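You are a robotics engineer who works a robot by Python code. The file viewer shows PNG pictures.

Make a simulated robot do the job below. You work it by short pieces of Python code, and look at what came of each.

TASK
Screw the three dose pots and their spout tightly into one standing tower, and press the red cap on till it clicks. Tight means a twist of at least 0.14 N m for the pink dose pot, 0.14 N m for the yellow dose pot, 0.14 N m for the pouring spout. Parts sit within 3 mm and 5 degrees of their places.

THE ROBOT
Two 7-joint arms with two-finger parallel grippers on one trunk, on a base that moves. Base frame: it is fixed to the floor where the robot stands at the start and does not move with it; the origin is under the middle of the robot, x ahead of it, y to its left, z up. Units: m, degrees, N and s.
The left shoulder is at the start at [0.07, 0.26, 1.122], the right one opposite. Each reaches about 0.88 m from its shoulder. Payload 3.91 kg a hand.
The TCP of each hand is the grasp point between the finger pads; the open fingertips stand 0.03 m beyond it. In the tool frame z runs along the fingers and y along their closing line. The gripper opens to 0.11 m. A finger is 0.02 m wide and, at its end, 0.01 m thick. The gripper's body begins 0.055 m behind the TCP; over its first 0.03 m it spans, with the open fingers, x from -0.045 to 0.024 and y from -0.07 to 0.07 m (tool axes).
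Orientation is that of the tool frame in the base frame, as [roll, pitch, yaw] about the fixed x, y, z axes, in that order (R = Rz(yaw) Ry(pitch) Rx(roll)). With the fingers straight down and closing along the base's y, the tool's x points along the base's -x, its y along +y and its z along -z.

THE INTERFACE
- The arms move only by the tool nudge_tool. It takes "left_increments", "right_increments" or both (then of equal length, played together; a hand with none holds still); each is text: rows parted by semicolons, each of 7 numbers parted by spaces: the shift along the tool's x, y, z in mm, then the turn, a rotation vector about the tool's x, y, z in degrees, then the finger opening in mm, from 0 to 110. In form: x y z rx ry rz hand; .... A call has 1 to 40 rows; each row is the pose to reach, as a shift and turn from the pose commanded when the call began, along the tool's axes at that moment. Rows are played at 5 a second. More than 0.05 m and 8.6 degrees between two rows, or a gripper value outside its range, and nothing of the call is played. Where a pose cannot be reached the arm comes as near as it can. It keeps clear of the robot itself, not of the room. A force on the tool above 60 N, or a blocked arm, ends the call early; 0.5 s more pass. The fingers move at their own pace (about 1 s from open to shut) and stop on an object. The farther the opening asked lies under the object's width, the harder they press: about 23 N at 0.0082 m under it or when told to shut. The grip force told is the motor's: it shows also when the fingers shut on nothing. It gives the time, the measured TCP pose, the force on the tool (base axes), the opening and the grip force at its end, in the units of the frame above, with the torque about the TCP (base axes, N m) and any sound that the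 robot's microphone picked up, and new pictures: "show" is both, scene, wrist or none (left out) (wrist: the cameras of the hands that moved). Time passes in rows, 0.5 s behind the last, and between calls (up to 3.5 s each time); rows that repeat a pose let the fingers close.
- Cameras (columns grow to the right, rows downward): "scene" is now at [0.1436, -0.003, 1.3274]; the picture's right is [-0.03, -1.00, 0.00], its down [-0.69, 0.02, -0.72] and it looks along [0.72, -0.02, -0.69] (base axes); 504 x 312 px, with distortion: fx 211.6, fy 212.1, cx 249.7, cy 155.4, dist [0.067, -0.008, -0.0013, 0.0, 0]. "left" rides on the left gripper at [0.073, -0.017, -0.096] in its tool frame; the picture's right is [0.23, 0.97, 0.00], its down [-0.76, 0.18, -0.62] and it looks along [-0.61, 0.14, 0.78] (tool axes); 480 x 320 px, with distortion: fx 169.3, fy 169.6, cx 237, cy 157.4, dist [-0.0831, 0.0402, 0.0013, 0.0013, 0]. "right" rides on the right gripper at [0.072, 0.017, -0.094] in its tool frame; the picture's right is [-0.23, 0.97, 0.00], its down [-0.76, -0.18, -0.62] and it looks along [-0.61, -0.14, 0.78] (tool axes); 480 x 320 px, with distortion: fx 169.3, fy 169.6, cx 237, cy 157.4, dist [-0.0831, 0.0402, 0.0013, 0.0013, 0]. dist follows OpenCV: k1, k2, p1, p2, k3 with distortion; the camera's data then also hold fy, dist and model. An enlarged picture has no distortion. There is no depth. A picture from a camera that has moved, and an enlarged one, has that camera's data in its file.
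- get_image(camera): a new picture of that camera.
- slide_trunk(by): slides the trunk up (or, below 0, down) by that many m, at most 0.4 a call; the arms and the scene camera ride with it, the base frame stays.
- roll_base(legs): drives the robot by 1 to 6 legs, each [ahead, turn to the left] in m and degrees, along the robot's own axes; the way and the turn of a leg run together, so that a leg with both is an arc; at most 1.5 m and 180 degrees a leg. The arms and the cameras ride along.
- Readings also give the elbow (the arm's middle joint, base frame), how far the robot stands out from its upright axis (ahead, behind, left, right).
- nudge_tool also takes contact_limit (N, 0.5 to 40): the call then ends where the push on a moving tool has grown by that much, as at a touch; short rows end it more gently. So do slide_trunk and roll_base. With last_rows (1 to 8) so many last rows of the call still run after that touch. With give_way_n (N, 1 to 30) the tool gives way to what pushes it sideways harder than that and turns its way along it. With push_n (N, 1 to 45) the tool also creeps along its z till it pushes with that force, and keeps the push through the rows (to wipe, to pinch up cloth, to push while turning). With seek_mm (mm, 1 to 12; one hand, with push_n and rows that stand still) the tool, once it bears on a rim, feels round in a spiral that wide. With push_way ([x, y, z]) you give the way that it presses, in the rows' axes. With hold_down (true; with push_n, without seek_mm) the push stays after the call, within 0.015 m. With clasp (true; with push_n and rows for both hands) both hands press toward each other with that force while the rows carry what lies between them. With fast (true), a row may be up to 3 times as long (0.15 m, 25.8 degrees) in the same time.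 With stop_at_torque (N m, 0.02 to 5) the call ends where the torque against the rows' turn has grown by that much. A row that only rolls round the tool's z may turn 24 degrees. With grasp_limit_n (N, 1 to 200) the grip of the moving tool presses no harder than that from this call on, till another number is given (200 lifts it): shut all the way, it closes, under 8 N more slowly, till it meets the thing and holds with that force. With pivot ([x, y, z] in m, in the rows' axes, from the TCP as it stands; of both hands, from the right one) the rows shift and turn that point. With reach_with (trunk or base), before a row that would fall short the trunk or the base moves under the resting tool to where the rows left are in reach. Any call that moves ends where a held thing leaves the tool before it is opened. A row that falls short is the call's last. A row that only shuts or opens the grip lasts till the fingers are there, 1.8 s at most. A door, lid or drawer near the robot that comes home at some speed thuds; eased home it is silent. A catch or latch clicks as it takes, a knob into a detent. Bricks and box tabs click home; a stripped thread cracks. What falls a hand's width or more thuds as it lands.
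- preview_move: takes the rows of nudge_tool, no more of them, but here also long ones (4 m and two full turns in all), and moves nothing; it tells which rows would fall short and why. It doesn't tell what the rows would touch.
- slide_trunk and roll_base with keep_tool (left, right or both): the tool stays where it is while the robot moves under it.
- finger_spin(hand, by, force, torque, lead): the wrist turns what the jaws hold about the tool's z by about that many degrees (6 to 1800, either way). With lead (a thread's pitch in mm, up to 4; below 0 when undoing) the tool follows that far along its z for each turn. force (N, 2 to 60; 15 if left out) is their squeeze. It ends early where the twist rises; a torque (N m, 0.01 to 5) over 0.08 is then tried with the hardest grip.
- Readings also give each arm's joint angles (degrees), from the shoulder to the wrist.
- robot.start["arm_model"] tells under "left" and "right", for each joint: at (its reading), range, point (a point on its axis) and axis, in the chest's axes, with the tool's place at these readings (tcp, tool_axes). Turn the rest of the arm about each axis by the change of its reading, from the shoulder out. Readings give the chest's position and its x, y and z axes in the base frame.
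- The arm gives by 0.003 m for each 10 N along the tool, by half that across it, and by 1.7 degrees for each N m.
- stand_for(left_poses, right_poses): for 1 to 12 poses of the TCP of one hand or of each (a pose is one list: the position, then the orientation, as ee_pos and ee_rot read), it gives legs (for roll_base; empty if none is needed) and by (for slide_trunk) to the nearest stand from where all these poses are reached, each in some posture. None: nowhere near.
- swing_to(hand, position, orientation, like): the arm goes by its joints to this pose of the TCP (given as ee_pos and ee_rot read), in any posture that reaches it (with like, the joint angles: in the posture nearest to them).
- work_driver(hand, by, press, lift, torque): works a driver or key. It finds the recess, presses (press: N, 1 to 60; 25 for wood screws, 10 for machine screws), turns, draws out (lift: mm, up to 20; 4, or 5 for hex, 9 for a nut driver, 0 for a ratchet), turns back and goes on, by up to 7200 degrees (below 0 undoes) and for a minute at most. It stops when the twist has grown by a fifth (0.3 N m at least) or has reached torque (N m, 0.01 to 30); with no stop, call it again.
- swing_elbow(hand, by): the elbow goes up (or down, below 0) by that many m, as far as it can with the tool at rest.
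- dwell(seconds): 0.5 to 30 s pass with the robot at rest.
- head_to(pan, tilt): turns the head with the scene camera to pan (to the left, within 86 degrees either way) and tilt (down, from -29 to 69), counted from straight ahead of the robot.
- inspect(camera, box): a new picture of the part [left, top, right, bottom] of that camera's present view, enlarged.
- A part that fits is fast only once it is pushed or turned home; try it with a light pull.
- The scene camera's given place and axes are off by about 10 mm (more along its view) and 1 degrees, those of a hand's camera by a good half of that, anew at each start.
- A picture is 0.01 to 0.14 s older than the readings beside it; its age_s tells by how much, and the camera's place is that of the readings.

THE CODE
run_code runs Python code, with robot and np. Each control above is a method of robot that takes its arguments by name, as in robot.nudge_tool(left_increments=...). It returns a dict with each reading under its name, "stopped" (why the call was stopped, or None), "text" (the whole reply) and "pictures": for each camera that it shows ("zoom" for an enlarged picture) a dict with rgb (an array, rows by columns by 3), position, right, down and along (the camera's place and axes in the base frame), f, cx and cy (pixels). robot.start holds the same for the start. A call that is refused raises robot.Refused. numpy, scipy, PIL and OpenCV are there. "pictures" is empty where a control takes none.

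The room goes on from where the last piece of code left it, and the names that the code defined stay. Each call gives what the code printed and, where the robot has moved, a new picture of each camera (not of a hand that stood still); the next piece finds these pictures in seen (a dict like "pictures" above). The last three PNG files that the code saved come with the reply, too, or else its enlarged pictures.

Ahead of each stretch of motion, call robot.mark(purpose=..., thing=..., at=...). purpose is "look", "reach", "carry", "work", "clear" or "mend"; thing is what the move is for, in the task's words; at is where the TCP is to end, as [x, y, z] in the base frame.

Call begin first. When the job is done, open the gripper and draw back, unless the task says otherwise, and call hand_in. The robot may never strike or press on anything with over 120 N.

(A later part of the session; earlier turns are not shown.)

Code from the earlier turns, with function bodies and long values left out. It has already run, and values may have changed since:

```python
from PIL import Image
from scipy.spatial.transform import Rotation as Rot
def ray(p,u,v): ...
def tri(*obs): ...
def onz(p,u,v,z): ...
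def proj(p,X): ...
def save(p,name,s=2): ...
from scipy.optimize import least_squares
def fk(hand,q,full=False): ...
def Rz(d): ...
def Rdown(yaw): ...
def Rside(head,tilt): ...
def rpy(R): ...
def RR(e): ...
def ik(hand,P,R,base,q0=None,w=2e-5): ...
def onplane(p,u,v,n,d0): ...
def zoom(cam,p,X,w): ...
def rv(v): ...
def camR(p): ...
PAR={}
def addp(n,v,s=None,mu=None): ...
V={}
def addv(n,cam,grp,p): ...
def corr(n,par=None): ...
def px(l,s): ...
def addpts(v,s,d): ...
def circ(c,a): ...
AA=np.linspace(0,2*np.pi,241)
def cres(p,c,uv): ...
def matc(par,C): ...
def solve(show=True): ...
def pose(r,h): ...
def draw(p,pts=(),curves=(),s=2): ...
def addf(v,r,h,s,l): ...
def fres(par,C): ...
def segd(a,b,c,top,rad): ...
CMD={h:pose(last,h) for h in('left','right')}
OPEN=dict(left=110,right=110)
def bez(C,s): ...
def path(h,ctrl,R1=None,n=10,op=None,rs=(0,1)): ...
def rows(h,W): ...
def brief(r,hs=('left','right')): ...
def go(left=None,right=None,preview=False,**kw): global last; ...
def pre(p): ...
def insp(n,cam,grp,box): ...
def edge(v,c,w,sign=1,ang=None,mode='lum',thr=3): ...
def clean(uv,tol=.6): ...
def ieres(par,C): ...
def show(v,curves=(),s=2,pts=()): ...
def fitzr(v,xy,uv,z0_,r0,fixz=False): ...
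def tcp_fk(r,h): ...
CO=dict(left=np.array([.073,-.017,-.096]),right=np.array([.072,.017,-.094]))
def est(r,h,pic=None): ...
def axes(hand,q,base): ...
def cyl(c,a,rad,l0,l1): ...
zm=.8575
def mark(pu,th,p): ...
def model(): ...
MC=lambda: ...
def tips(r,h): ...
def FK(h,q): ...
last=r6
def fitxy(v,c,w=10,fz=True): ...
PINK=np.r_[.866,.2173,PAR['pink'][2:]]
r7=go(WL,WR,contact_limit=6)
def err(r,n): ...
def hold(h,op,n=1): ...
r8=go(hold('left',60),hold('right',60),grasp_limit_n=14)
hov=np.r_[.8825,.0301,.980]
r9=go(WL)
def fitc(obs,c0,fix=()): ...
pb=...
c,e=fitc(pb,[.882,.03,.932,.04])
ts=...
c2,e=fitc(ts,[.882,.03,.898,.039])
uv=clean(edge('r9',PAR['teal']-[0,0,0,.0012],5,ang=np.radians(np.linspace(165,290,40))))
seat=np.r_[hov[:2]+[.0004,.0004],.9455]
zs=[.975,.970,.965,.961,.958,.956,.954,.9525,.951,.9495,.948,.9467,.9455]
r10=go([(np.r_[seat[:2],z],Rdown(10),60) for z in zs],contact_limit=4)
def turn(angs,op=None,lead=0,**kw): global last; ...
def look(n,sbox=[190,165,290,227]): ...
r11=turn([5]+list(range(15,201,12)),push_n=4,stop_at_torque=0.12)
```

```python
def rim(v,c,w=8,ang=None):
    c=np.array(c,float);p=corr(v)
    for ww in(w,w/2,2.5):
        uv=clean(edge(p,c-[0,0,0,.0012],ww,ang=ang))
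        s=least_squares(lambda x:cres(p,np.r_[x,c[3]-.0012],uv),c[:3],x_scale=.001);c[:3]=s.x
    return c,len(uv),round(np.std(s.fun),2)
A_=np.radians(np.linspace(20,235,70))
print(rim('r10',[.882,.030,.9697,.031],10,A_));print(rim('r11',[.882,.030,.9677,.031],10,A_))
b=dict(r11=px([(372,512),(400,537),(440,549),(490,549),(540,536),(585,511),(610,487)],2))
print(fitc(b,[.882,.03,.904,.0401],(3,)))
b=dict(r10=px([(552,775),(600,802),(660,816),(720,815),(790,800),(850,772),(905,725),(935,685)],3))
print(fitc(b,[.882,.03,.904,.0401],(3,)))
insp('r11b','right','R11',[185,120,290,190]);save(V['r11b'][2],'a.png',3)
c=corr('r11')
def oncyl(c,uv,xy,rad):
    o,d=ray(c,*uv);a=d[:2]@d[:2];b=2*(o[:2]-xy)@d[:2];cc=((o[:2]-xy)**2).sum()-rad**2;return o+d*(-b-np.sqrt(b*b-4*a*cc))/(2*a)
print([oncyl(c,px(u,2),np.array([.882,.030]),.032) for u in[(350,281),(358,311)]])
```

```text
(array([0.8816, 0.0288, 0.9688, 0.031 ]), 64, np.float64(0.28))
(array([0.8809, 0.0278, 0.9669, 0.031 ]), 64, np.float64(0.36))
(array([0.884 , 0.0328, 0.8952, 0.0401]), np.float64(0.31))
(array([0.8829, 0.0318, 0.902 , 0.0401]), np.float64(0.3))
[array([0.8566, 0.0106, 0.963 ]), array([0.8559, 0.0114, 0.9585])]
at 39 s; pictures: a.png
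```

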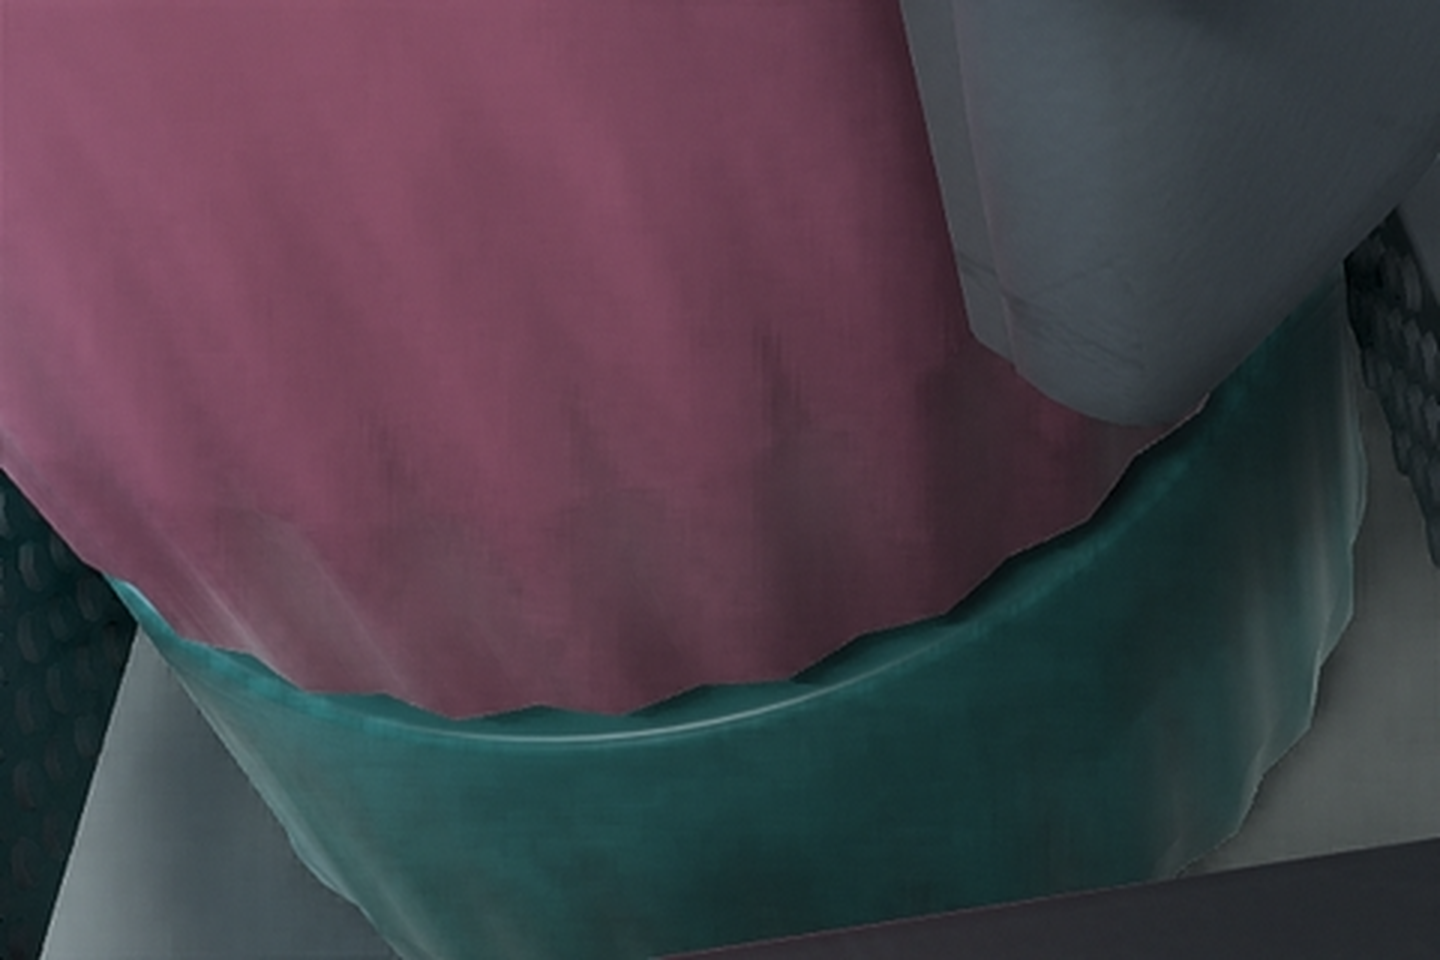

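```python
print(robot.preview_move(left_increments='0 0 0 0 0 60 60; 0 0 1.5 0 0 120 60')['text'])
r12=turn([4]+list(range(12,121,9)),push_n=4,stop_at_torque=0.12)
look('12');print(rim('r12',[.8815,.029,.9657,.031],10,np.radians(np.linspace(20,280,70))))
```

```text
every row is in reach
t 41.8 stopped None chest [0.204, -0.1935, 1.1229]
left [0.8829, 0.0288, 0.9502] [179.9, -0.1, -124.9] F [1.2, -0.9, 2.8] M [-0.01, -0.04, 0.04] w 0.0764 12.5 q [121.1, 19.5, -147.8, 73.3, -52.1, 40.6, -153.5] el [0.651, 0.1126, 1.2888] cmd [0.8834 0.029  0.9505]
right [0.8698, 0.0171, 0.8882] [179.9, -72.1, 45.0] F [-0.3, 1.7, 0.1] M [-0.01, -0.03, -0.01] w 0.08 12.1 q [76.2, -18.5, -103.4, 53.0, -2.2, -19.1, -89.3] el [0.5879, -0.3682, 1.0322] cmd [0.8703 0.0183 0.8881]
  | left joints allow a turn about the tool's z of: [10.0, -340.0]
  | stops so far: 2, the hardest at 64 N
(array([0.8815, 0.0297, 0.9651, 0.031 ]), 70, np.float64(0.24))
at 42 s; pictures: scene, left, a.png, c.png
```

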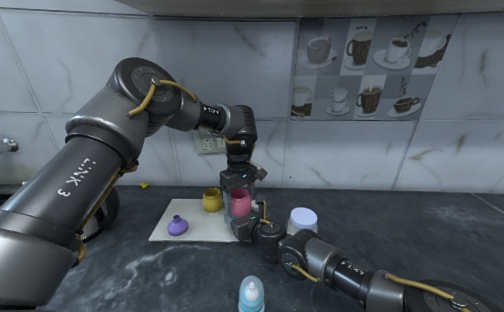

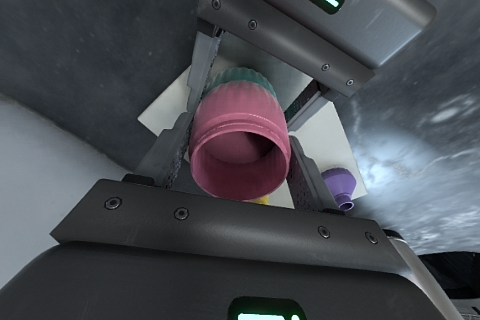

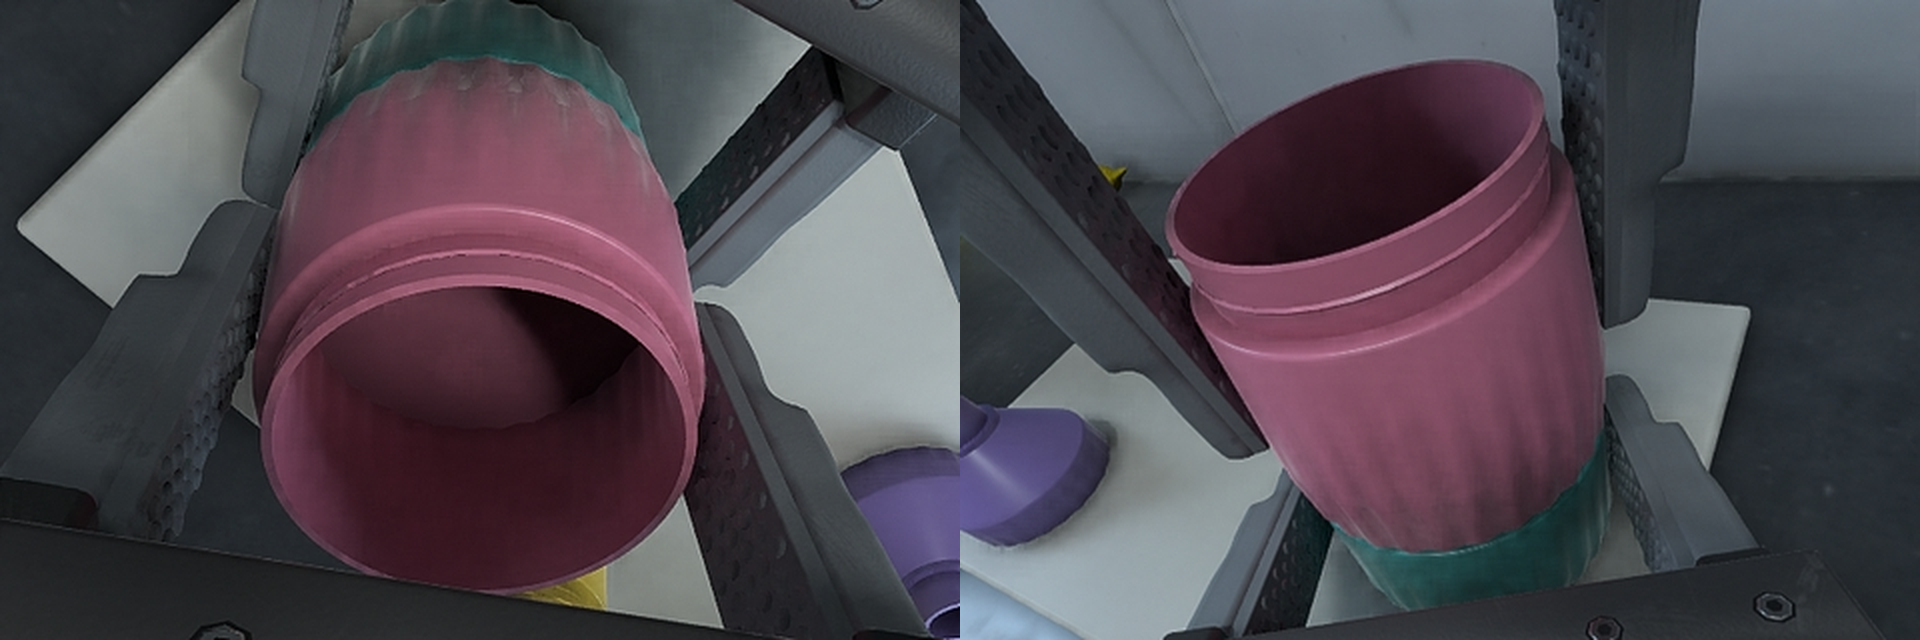

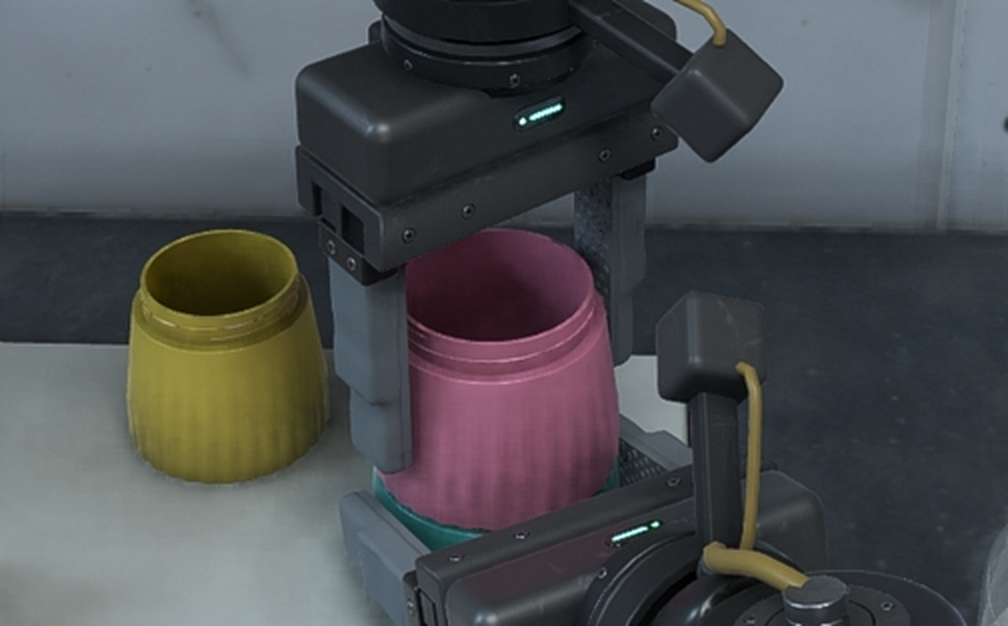

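```python
def regrip(back,op,shut,dz=-0.6):
    global last
    n=int(np.ceil(back/22));a=[0]+[-back*i/n for i in range(1,n+1)]
    s='0 0 0 0 0 0 %.1f; '%op+'; '.join('0 0 %.2f 0 0 %.2f %.1f'%(dz,x,op) for x in a[1:])+'; 0 0 %.2f 0 0 %.2f %.1f'%(dz,-back,shut)
    r=robot.nudge_tool(left_increments=s,contact_limit=8);last=r;OPEN['left']=shut;CMD['left']=est(r,'left');brief(r);return r
r13=regrip(216,90,60,0)
look('13');print(rim('r13',[.8815,.029,.9651,.031],10,np.radians(np.linspace(-60,170,70))))
```

```text
t 45.9 stopped None chest [0.2044, -0.1933, 1.1223]
left [0.8838, 0.0289, 0.9474] [179.9, -0.1, 91.2] F [-1.0, 0.6, -0.5] M [-0.01, 0.02, -0.01] w 0.0782 13.3 q [112.9, 24.4, -125.5, 66.1, -75.0, 29.1, 49.1] el [0.6603, 0.1317, 1.2412] cmd [0.8843 0.0291 0.9482]
right [0.8704, 0.0169, 0.8883] [-179.7, -72.1, 44.7] F [1.1, -1.1, 1.9] M [0.02, 0.01, -0.02] w 0.08 12.0 q [76.3, -18.4, -103.3, 53.1, -2.3, -19.2, -89.2] el [0.5879, -0.3682, 1.0322] cmd [0.8703 0.0183 0.8881]
  | left joints allow a turn about the tool's z of: [230.0, -120.0]
  | stops so far: 2, the hardest at 64 N
(array([0.8826, 0.0305, 0.9649, 0.031 ]), 53, np.float64(0.45))
at 46 s; pictures: scene, left, a.png, c.png
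```

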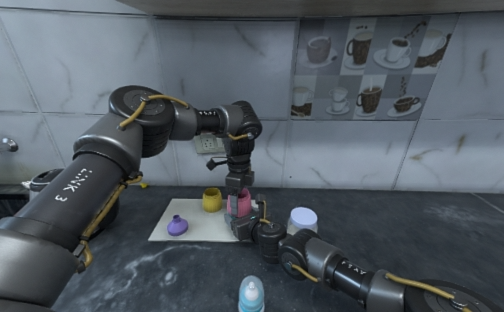

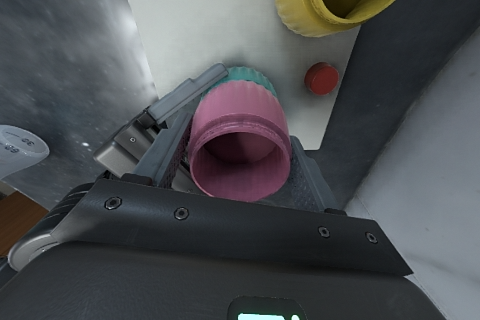

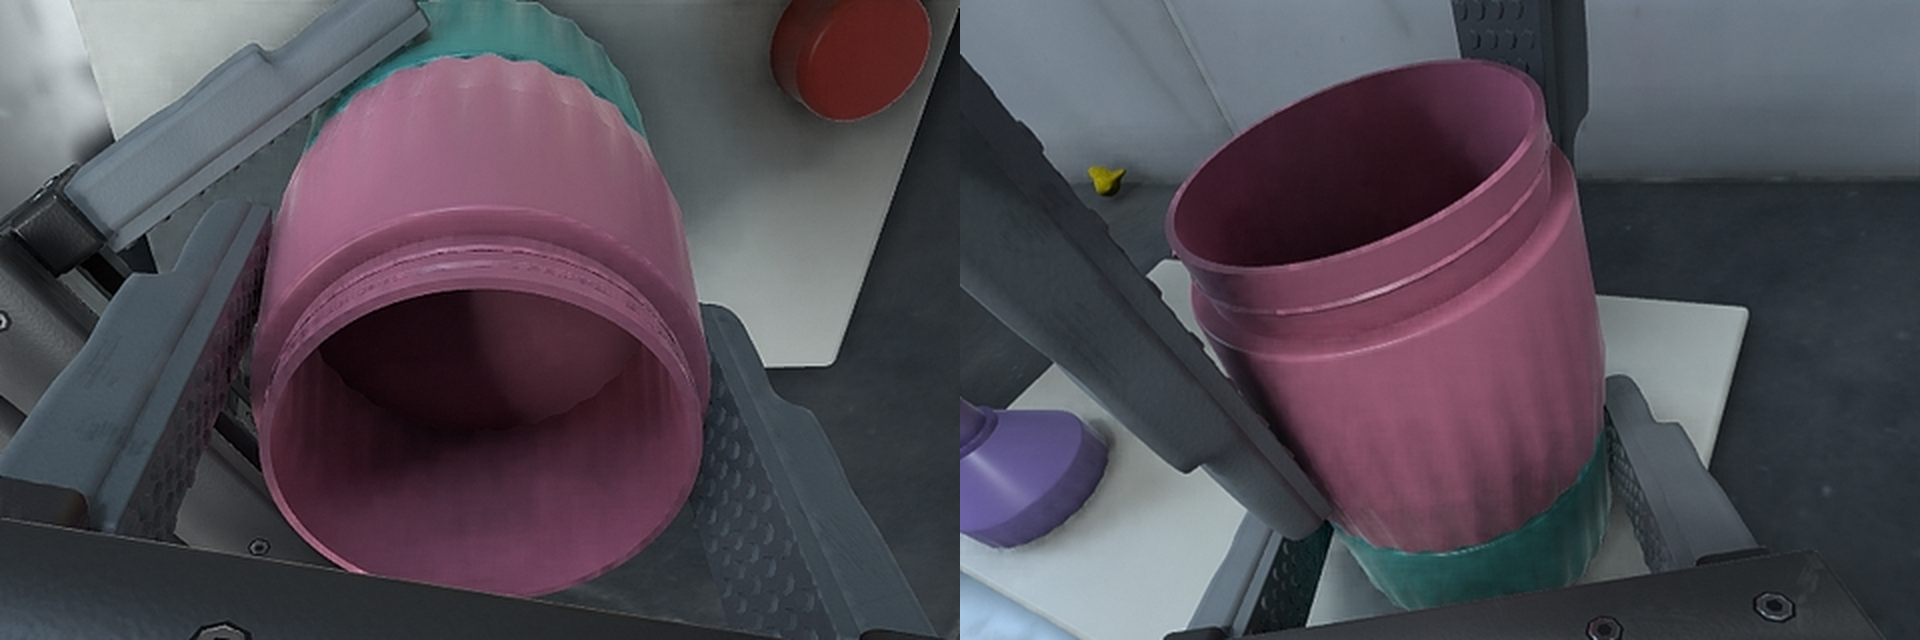

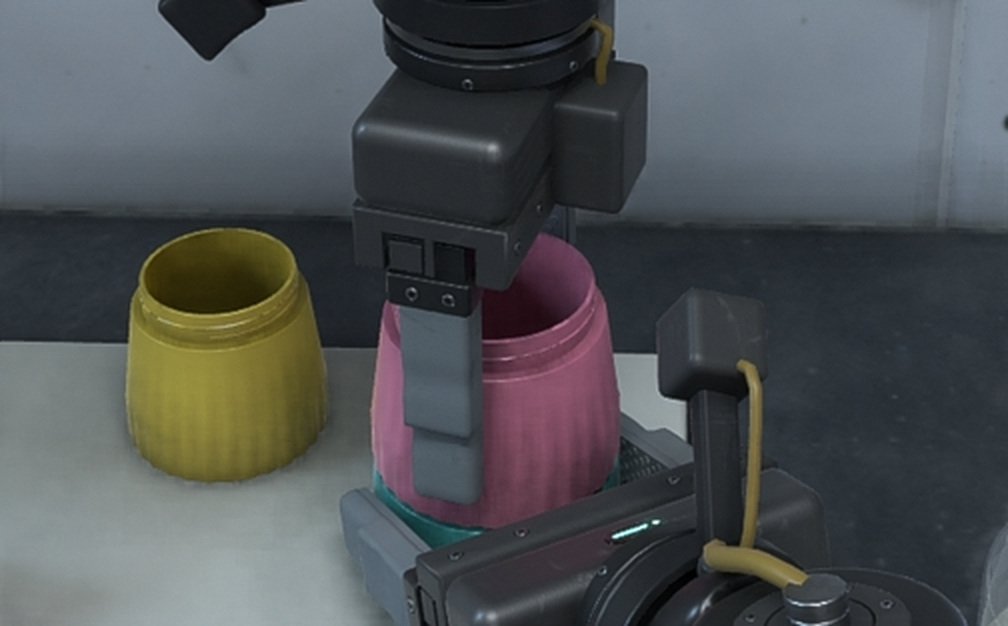

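```python
r14=turn(list(range(5,196,5)),push_n=3,stop_at_torque=0.15)
look('14');print(rim('r14',[.8815,.029,.9645,.031],10))
```

```text
t 51.6 stopped stopped in row 25 (left hand): the torque grew by the amount asked; the commanded pose is now the measured one chest [0.2041, -0.1934, 1.1223]
left [0.882, 0.0293, 0.9477] [179.9, 0.2, -30.2] F [-0.3, 1.3, 0.9] M [-0.01, 0.0, -0.17] w 0.0782 13.6 q [120.5, 19.6, -147.0, 72.8, -53.1, 40.2, -59.2] el [0.6496, 0.1119, 1.2815] cmd [0.8834 0.0292 0.9476]
right [0.87, 0.0168, 0.8882] [-179.9, -72.0, 44.9] F [1.7, -0.3, 1.3] M [0.0, -0.02, 0.12] w 0.08 12.0 q [76.3, -18.4, -103.3, 53.2, -2.3, -19.2, -89.2] el [0.5879, -0.3682, 1.0322] cmd [0.8703 0.0183 0.8881]
  | left joints allow a turn about the tool's z of: [110.0, -240.0]
  | stops so far: 2, the hardest at 64 N
  | stopped in row 25 (left hand): the torque grew by the amount asked; the commanded pose is now the measured one
(array([0.8812, 0.0271, 0.9644, 0.031 ]), 26, np.float64(0.22))
at 52 s; pictures: scene, left, a.png, c.png
```

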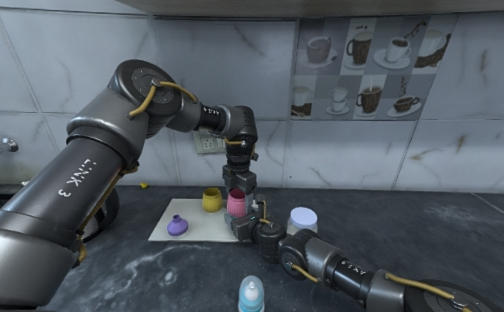

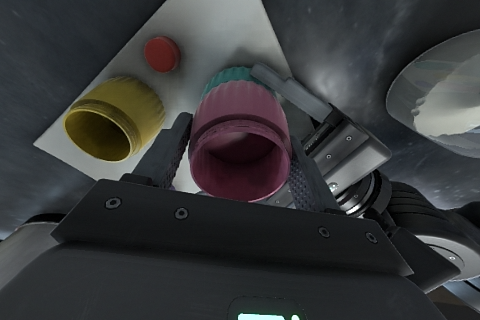

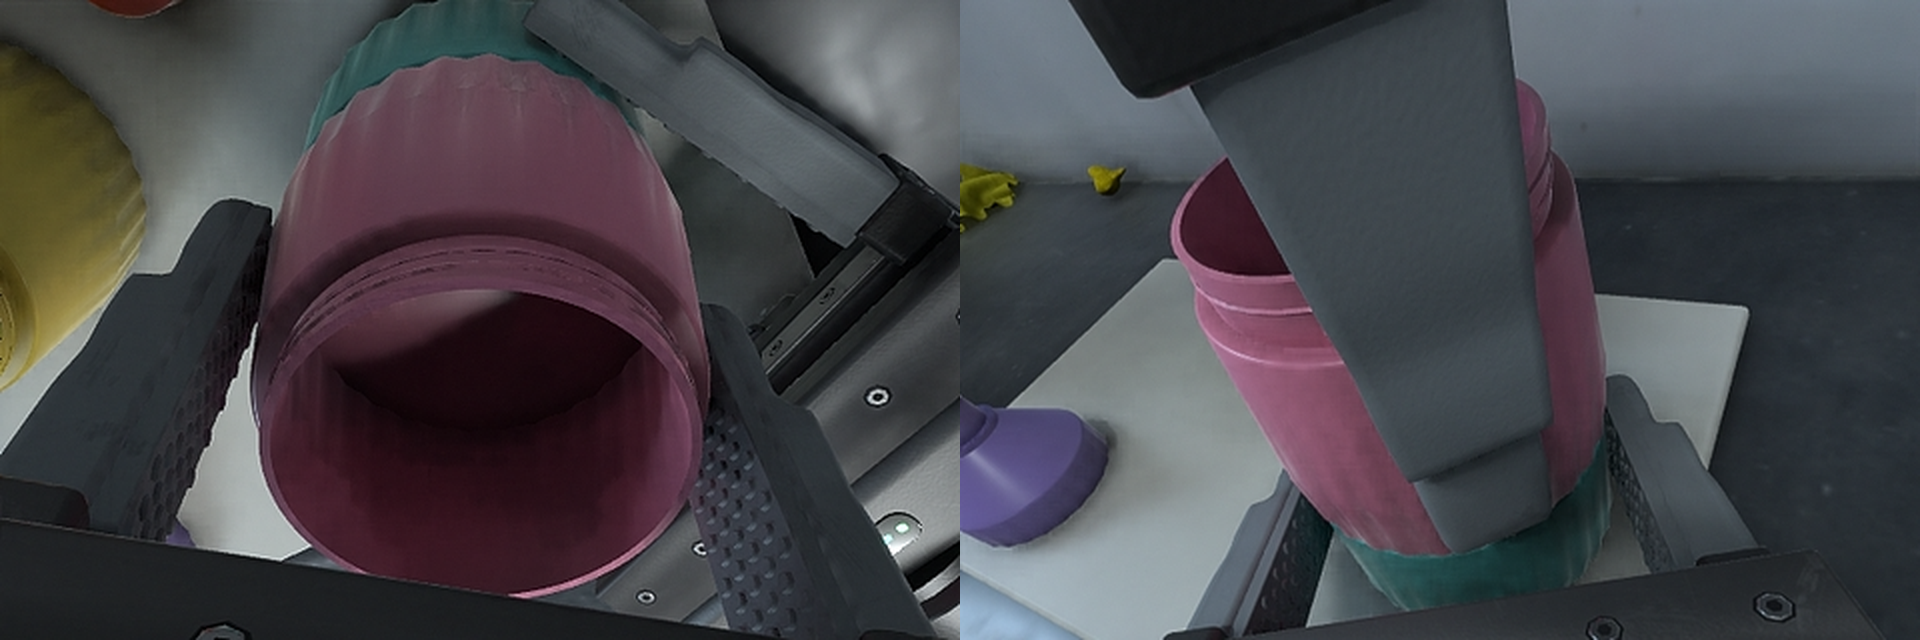

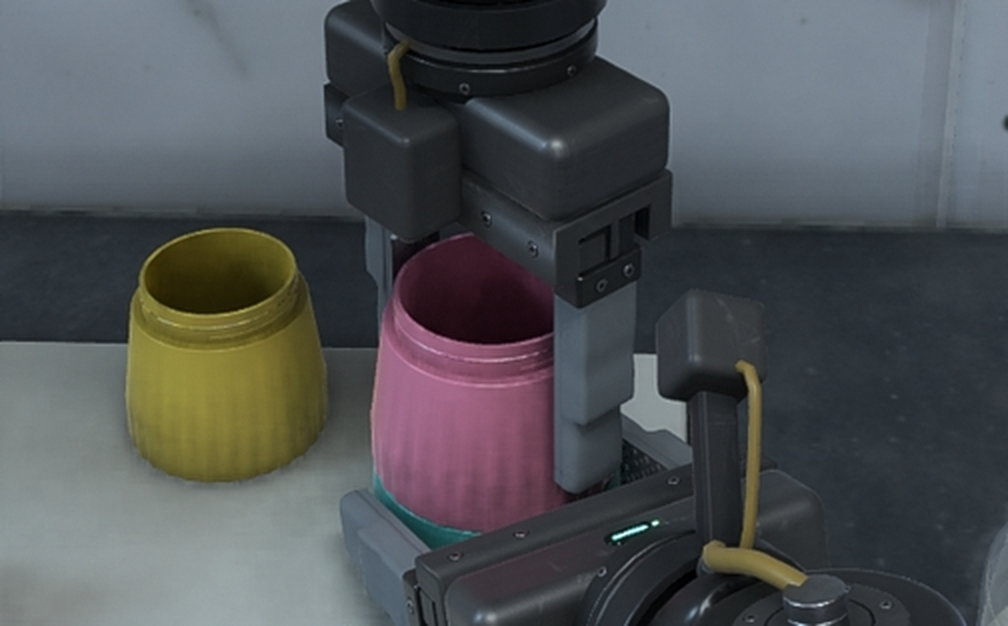

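```python
r15=turn([1,2,3])
```

```text
t 53.1 stopped None chest [0.2042, -0.1934, 1.1229]
left [0.8825, 0.0295, 0.9476] [179.9, 0.2, -32.2] F [-0.7, -0.4, 2.7] M [-0.02, 0.06, 0.15] w 0.0782 13.4 q [119.0, 20.7, -143.0, 71.5, -57.7, 38.4, -64.3] el [0.6553, 0.1205, 1.2764] cmd [0.8839 0.0294 0.9471]
right [0.8704, 0.017, 0.8881] [179.9, -72.1, 44.5] F [0.5, 0.9, 0.5] M [0.02, -0.02, -0.11] w 0.08 12.0 q [76.2, -18.6, -103.3, 53.1, -2.3, -19.9, -89.2] el [0.5897, -0.3684, 1.0316] cmd [0.8703 0.0183 0.8881]
  | left joints allow a turn about the tool's z of: [110.0, -250.0]
  | stops so far: 2, the hardest at 64 N
at 53 s; pictures: scene
```

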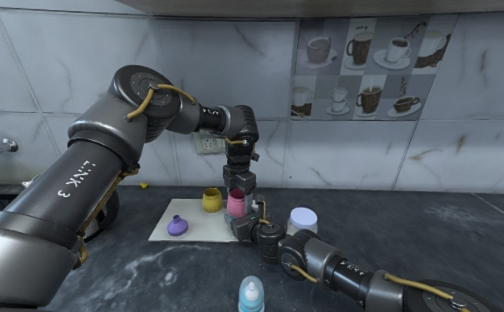

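```python
r16=turn([1,2,3,4])
look('16')
```

```text
t 54.4 stopped None chest [0.204, -0.1934, 1.1229]
left [0.8823, 0.0294, 0.9476] [179.9, 0.0, -36.5] F [-0.7, -0.8, 3.3] M [0.0, 0.04, 0.19] w 0.0782 13.0 q [117.0, 22.2, -137.0, 69.7, -64.0, 35.5, -72.2] el [0.658, 0.1233, 1.2646] cmd [0.8839 0.0291 0.9477]
right [0.8703, 0.017, 0.8881] [179.9, -72.1, 44.4] F [0.3, 0.7, 0.9] M [-0.02, -0.01, -0.18] w 0.08 11.9 q [76.2, -18.6, -103.3, 53.1, -2.3, -19.9, -89.2] el [0.5897, -0.3684, 1.0316] cmd [0.8703 0.0183 0.8881]
  | left joints allow a turn about the tool's z of: [100.0, -250.0]
  | stops so far: 2, the hardest at 64 N
at 54 s; pictures: scene, left, a.png, c.png
```

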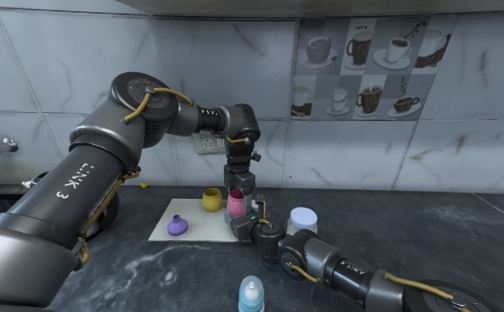

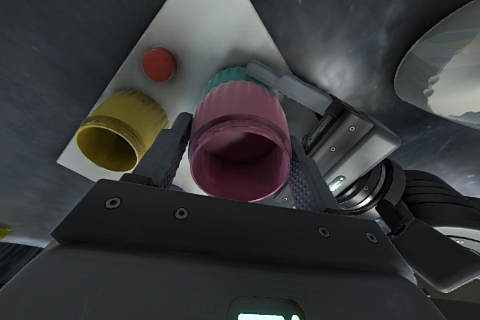

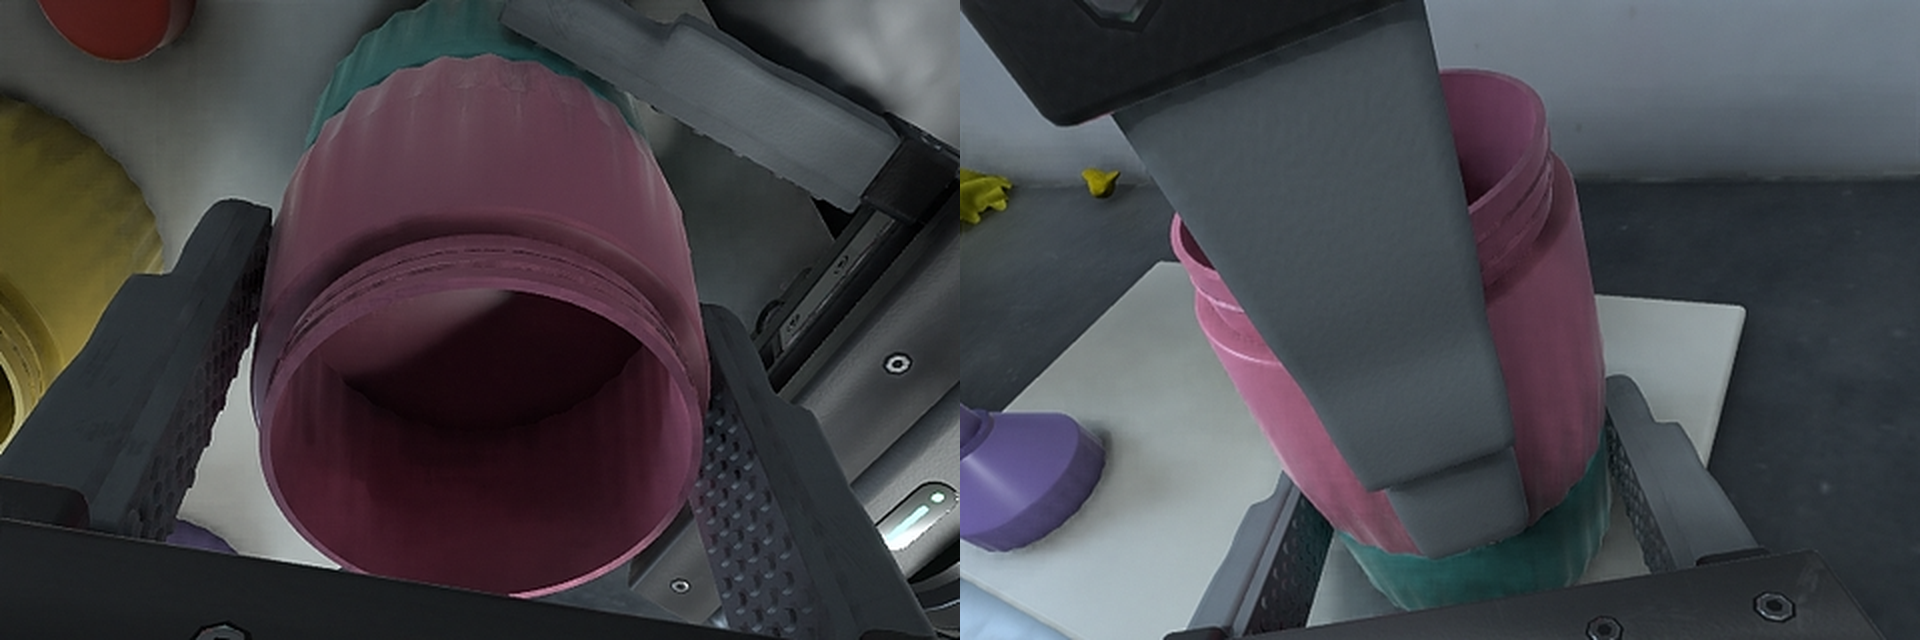

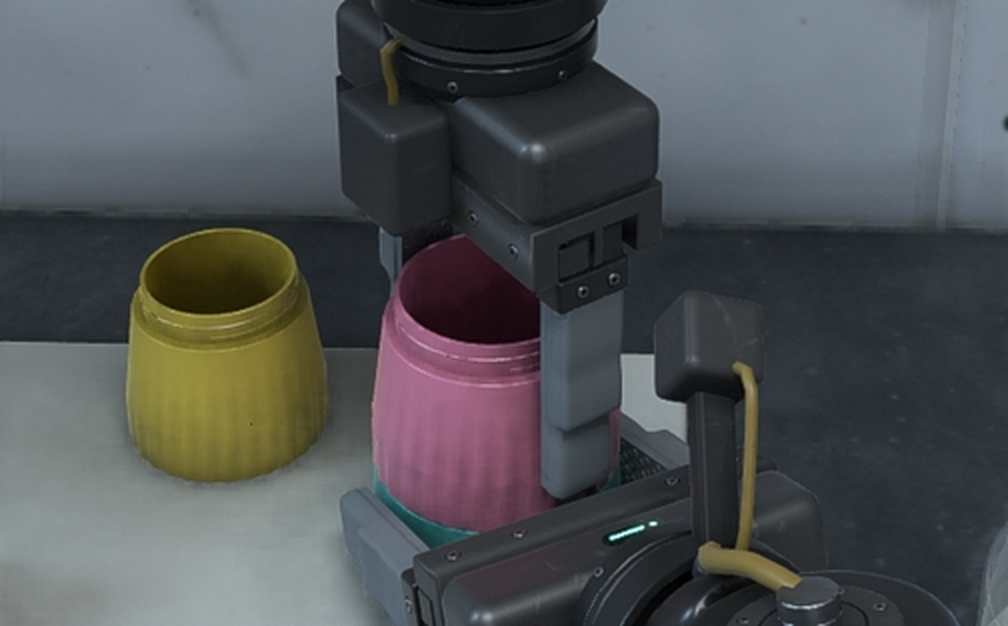

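```python
def yawof(R): return np.degrees(np.arctan2(-R[1,0],-R[0,0]))
def ypath(ctrl,y0,y1,n,op,rs=(0,1)):
    W=path('left',ctrl,None,n,op);u=np.arange(1,n+1)/n;s=np.clip((u-rs[0])/(rs[1]-rs[0]),0,1);s=.7*s+.3*(3*s*s-2*s**3)
    return [(w[0],Rdown(y0+(y1-y0)*a),op) for w,a in zip(W,s)]
CMD['left']=(CMD['left'][0]-[0,0,.0012],CMD['left'][1]);p0=CMD['left'][0];y0=yawof(CMD['left'][1])-360;print(p0,y0)
up=np.r_[p0[:2],1.005]
mark('clear','pink dose pot',up)
r=go(hold('left',90)+[(p0+(up-p0)*i/10,Rdown(y0+3*i),90 if i<4 else 96) for i in range(1,11)],contact_limit=8)
if not r['stopped']:
    YEL=PAR['yel'].copy();hy=np.r_[YEL[:2],.975]
    mark('reach','yellow dose pot',hy)
    r17=go(ypath([up+[0,.005,.04],hy+[0,0,.07],hy],y0+30,-90,15,96))
    insp('l17','left','L17',[150,55,330,175]);insp('s17','scene','S17',[175,165,275,227]);insp('r17','right','R17',[80,0,380,200]);err(r17,'17')
    print(fitxy('l17',YEL)[::2],fitxy('s17',YEL,6)[::2]);print(rim('r17',[.8815,.029,.9645,.031],10),fitxy('s17',[.8815,.029,.964,.031],6)[::2])
    Image.fromarray(np.hstack([show('l17',[circ(YEL-[0,0,0,.0012],AA[::4])]),show('r17')])).save('a.png');save(V['s17'][2],'b.png')
```

```text
[0.8839 0.0291 0.9465] -216.4881878364042
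t 57.7 stopped None chest [0.2042, -0.1934, 1.122]
left [0.8836, 0.0291, 1.0032] [180.0, 0.1, -6.7] F [0.5, 0.4, 0.0] M [-0.02, 0.03, 0.0] w 0.0966 0.1 q [119.0, 21.4, -130.0, 62.9, -77.5, 36.6, -51.9] el [0.6525, 0.1179, 1.2792] cmd [0.8839 0.0291 1.005 ]
right [0.8702, 0.0168, 0.8882] [180.0, -72.2, 44.8] F [-1.1, -0.6, 0.8] M [-0.03, -0.02, 0.02] w 0.08 12.8 q [76.3, -18.5, -103.3, 53.2, -2.3, -19.5, -89.2] el [0.5869, -0.3664, 1.0299] cmd [0.8703 0.0183 0.8881]
  | left joints allow a turn about the tool's z of: [130.0, -220.0]
  | stops so far: 2, the hardest at 64 N
t 61.1 stopped None chest [0.2022, -0.1924, 1.1203]
left [0.9172, 0.1474, 0.9735] [-179.9, 0.0, 90.1] F [-0.3, 0.1, -0.2] M [0.04, -0.01, 0.05] w 0.0966 0.1 q [113.2, 23.5, -143.0, 43.6, -75.5, 45.7, 24.8] el [0.6644, 0.1286, 1.2364] cmd [0.9169 0.1452 0.975 ]
right [0.8702, 0.0167, 0.8882] [180.0, -72.2, 44.8] F [-1.0, -0.1, 1.1] M [0.01, -0.07, -0.02] w 0.08 11.9 q [76.4, -18.4, -103.2, 53.3, -2.4, -19.6, -89.2] el [0.5869, -0.3664, 1.0299] cmd [0.8703 0.0183 0.8881]
  | left joints allow a turn about the tool's z of: [200.0, -150.0]
  | stops so far: 2, the hardest at 64 N
left est [0.9168 0.1467 0.9734] -cmd [-0.0001  0.0015 -0.0016] [-0.0827  0.2049  0.0799]
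right est [0.8704 0.017  0.8885] -cmd [ 0.0001 -0.0013  0.0005] [ 0.1061 -0.1446 -0.2785]
(array([0.9188, 0.1462, 0.922 , 0.0265]), np.float64(0.12444052029750917)) (array([0.9157, 0.1454, 0.922 , 0.0265]), np.float64(0.2291044530373929))
(array([0.8832, 0.0295, 0.9635, 0.031 ]), 60, np.float64(0.13)) (array([0.8812, 0.0292, 0.964 , 0.031 ]), np.float64(0.17219219175542697))
at 61 s; pictures: scene, left, a.png, b.png
```

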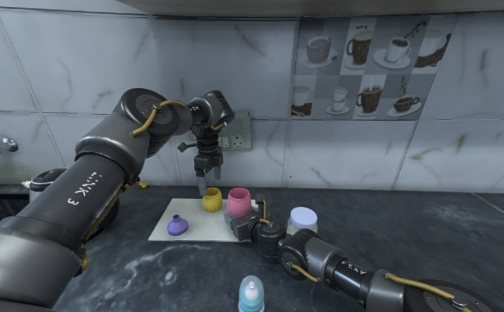

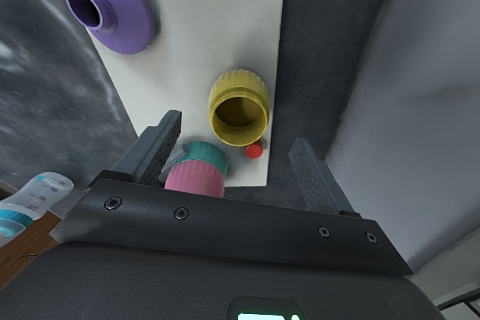

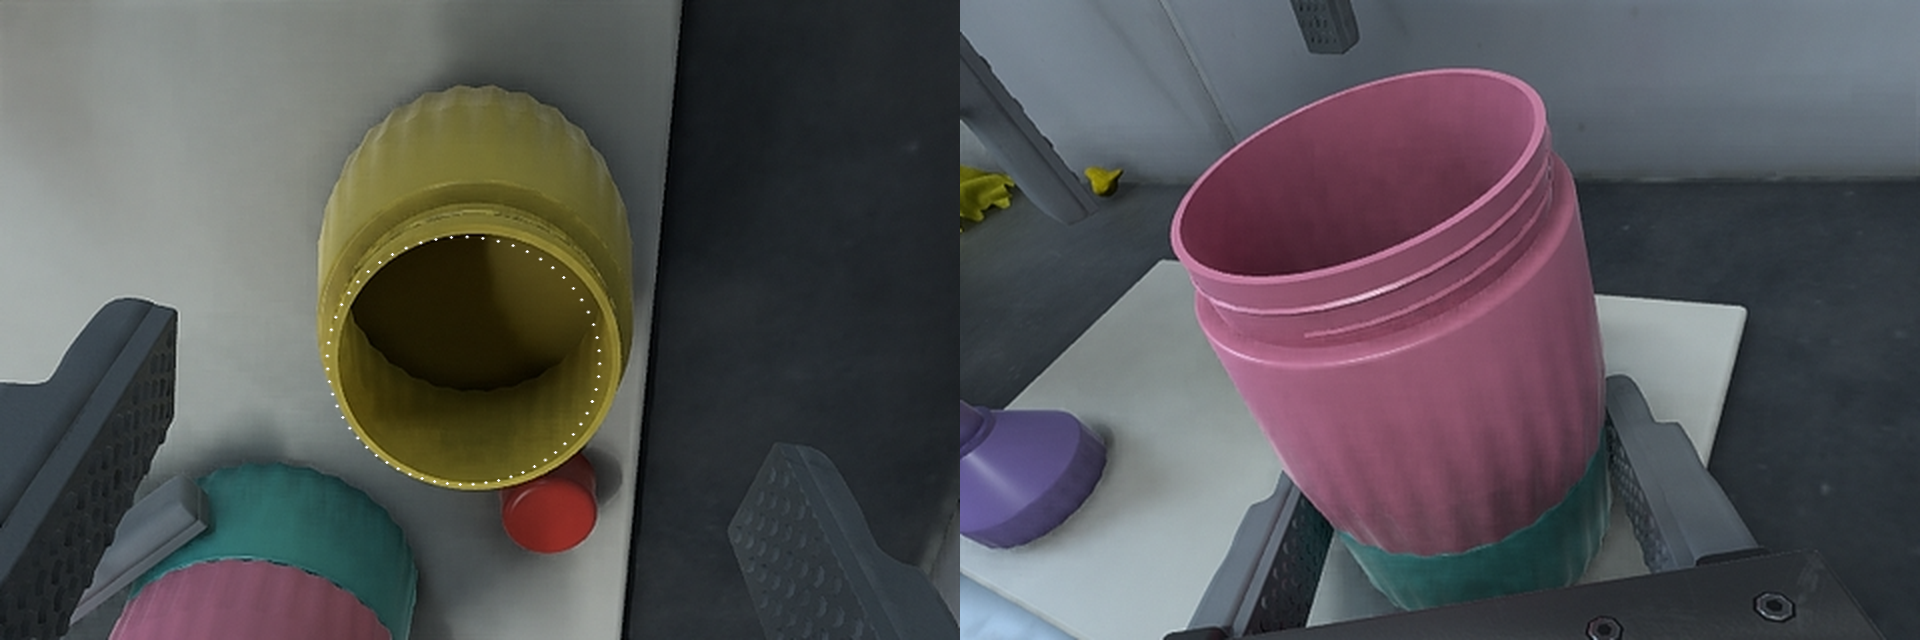

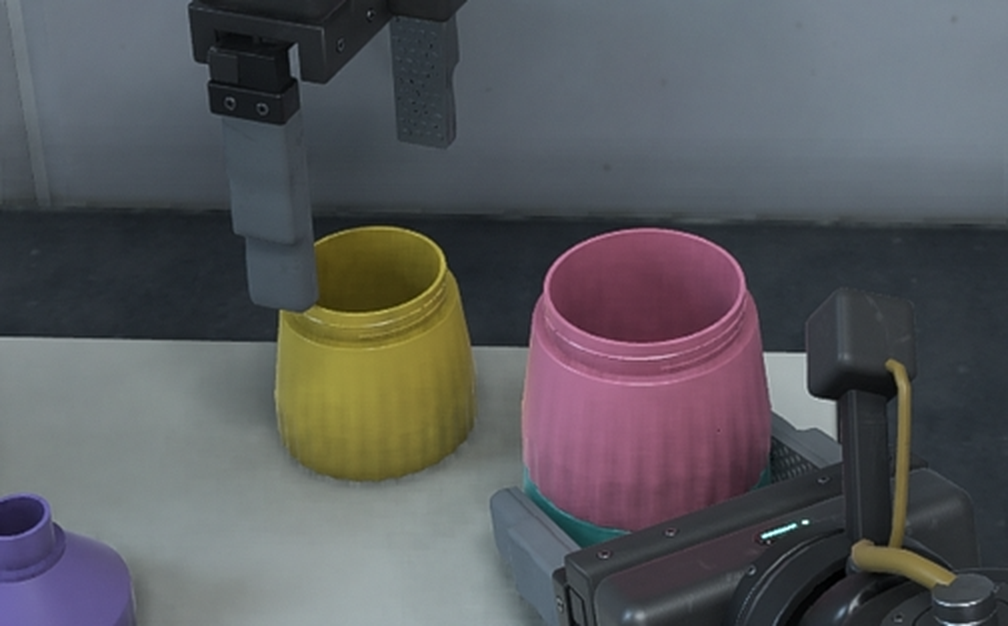

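```python
RC=None
def intool(v,X):
    p=V[v][2];Rc=V[v][3];Rt=Rc@RCT.T
    return Rt.T@(np.array(X[:3])-p['position'])+CO['left']
RCT=Rot.from_matrix([est(r_,'left')[1].T@V[v][3] for r_,v in((r7,'l7'),(r8,'l8'),(r9,'l9'),(r10,'l10'),(r11,'l11'),(r12,'l12'),(r17,'l17'))]).mean().as_matrix()
for v,c in(('l8',PINK),('l13',[.882,.029,.965,.031]),('l16',[.882,.029,.9638,.031])):
    print(v,intool(v,fitxy(v,c,fz=False)[0]))
d=intool('l17',fitxy('l17',YEL)[0]);print('yellow in tool',d)
py=np.r_[hy[:2]+[.0006,-.0007],zm+.048]
mark('reach','yellow dose pot',py)
W=[(hy+(py-hy)*i/14,Rdown(-90),90) for i in range(1,15)]
r18=go(W,contact_limit=6)
if not r18['stopped']:
    r18=go(hold('left',50),grasp_limit_n=14)
insp('l18','left','L18',[135,70,345,210]);err(r18,'18');print(intool('l18',fitxy('l18',YEL,fz=False)[0]))
```

```text
l8 [ 0.0003  0.0011 -0.0168]
l13 [ 0.0014  0.0013 -0.0181]
l16 [ 0.0026  0.0002 -0.0198]
yellow in tool [0.0002 0.0013 0.0515]
t 64.4 stopped None chest [0.2024, -0.1924, 1.1203]
left [0.9174, 0.1448, 0.9048] [-179.8, 0.0, 90.0] F [0.5, -0.7, -0.5] M [0.02, 0.01, -0.03] w 0.0904 0.1 q [106.8, 27.0, -136.3, 47.3, -70.8, 36.9, 29.5] el [0.6713, 0.1518, 1.1992] cmd [0.9175 0.1445 0.9055]
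right [0.8702, 0.0168, 0.8882] [180.0, -72.2, 44.8] F [0.4, 0.0, 0.0] M [-0.01, -0.02, 0.01] w 0.08 12.4 q [76.4, -18.4, -103.3, 53.3, -2.4, -19.6, -89.2] el [0.5869, -0.3664, 1.0299] cmd [0.8703 0.0183 0.8881]
  | left joints allow a turn about the tool's z of: [210.0, -150.0]
  | stops so far: 2, the hardest at 64 N
t 65.7 stopped None chest [0.2022, -0.1926, 1.1203]
left [0.9174, 0.1452, 0.9053] [179.8, 0.0, 90.0] F [-0.2, -0.1, 0.6] M [-0.02, 0.03, -0.01] w 0.069 13.0 q [107.0, 27.4, -135.7, 48.1, -70.7, 35.9, 29.8] el [0.6733, 0.1551, 1.201] cmd [0.9175 0.1445 0.9055]
right [0.8702, 0.0168, 0.8882] [180.0, -72.2, 44.8] F [0.8, -1.3, 1.2] M [-0.02, -0.02, 0.03] w 0.08 12.3 q [76.4, -18.5, -103.3, 53.2, -2.4, -19.6, -89.2] el [0.5869, -0.3664, 1.0299] cmd [0.8703 0.0183 0.8881]
  | left_mean force: [0.17, -0.17, 0.31]
  | right_mean force: [0.01, -0.26, 0.91]
  | left joints allow a turn about the tool's z of: [210.0, -150.0]
  | stops so far: 2, the hardest at 64 N
left est [0.9175 0.1449 0.9044] -cmd [ 0.0001  0.0004 -0.0011] [ 0.0177 -0.1578  0.0197]
right est [0.8701 0.0173 0.8884] -cmd [-0.0002 -0.001   0.0003] [ 0.0631 -0.1647 -0.264 ]
[ 0.0013  0.0014 -0.0182]
at 66 s; pictures: scene, left, 141_zoom.png
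```

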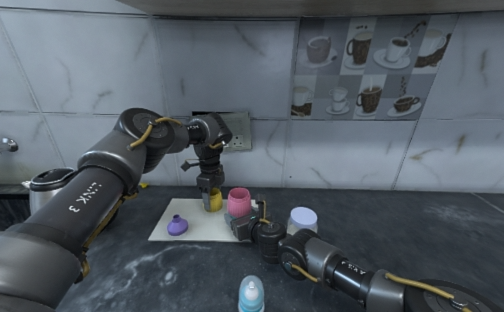

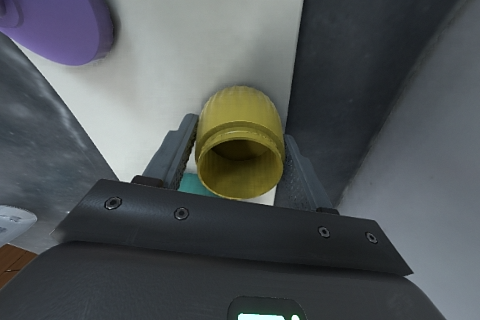

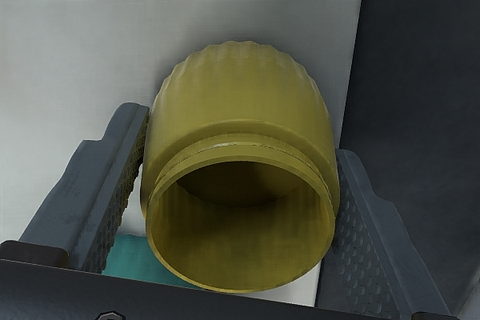

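```python
TW=np.array([.8826,.0294])
hov=np.r_[TW,1.031]
W=ypath([py+[-.005,0,.13],py+[-.025,.005,.19],hov+[0,0,.05],hov],-90,12,22,50,rs=(.12,.92))
print(np.round([[np.linalg.norm(w[0][:2]-TW),w[0][2]-.048-.964,yawof(w[1])] for w in W],3))
go(W,preview=True)
```

```text
[[  0.12   -0.102 -90.   ]
 [  0.12   -0.096 -90.   ]
 [  0.12   -0.087 -88.502]
 [  0.12   -0.077 -83.963]
 [  0.12   -0.065 -78.923]
 [  0.119  -0.051 -73.449]
 [  0.118  -0.037 -67.609]
 [  0.117  -0.022 -61.47 ]
 [  0.114  -0.006 -55.099]
 [  0.11    0.01  -48.564]
 [  0.103   0.025 -41.932]
 [  0.094   0.039 -35.27 ]
 [  0.081   0.05  -28.646]
 [  0.066   0.055 -22.127]
 [  0.051   0.057 -15.78 ]
 [  0.037   0.055  -9.673]
 [  0.024   0.05   -3.873]
 [  0.014   0.044   1.552]
 [  0.006   0.037   6.535]
 [  0.002   0.03   11.009]
 [  0.      0.023  12.   ]
 [  0.      0.019  12.   ]]
every row is in reach
at 66 s; pictures: scene
```

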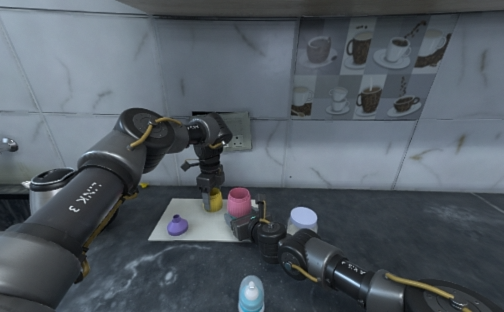

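```python
mark('carry','yellow dose pot',hov)
r19=go(W)
insp('l19','left','L19',[135,60,345,200]);insp('r19','right','R19',[95,0,335,160]);insp('s19','scene','S19',[190,150,290,212]);err(r19,'19')
print('yellow rim',fitxy('s19',[*TW,1.0485,.0265],8)[::2],intool('l19',fitxy('l19',[*TW,1.0485,.0265],fz=False)[0]))
save(V['l19'][2],'a.png');save(V['r19'][2],'b.png',3);save(V['s19'][2],'c.png',3)
```

```text
t 70.5 stopped None chest [0.2027, -0.1921, 1.1217]
left [0.8827, 0.0292, 1.0306] [-180.0, 0.0, -168.2] F [0.1, 0.0, -0.2] M [0.0, 0.01, 0.01] w 0.069 12.7 q [122.9, 19.5, -135.7, 62.9, -75.3, 42.2, 146.9] el [0.6395, 0.1093, 1.2986] cmd [0.8826 0.0294 1.031 ]
right [0.8702, 0.0167, 0.8882] [179.9, -72.2, 44.6] F [-0.4, 0.0, 1.3] M [-0.05, -0.04, 0.02] w 0.08 12.5 q [76.3, -18.5, -103.3, 53.2, -2.3, -19.5, -89.2] el [0.5869, -0.3664, 1.0299] cmd [0.8703 0.0183 0.8881]
  | left joints allow a turn about the tool's z of: [320.0, -30.0]
  | stops so far: 2, the hardest at 64 N
left est [0.8824 0.03   1.0302] -cmd [-0.0002  0.0006 -0.0008] [ 0.0264  0.0186 -0.234 ]
right est [0.8703 0.0176 0.8888] -cmd [-0.     -0.0007  0.0007] [ 0.115  -0.1326 -0.3714]
yellow rim (array([0.8806, 0.0299, 1.0485, 0.0265]), np.float64(0.5507741405177559)) [ 0.0023  0.0011 -0.0199]
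at 70 s; pictures: scene, left, a.png, b.png, c.png
```

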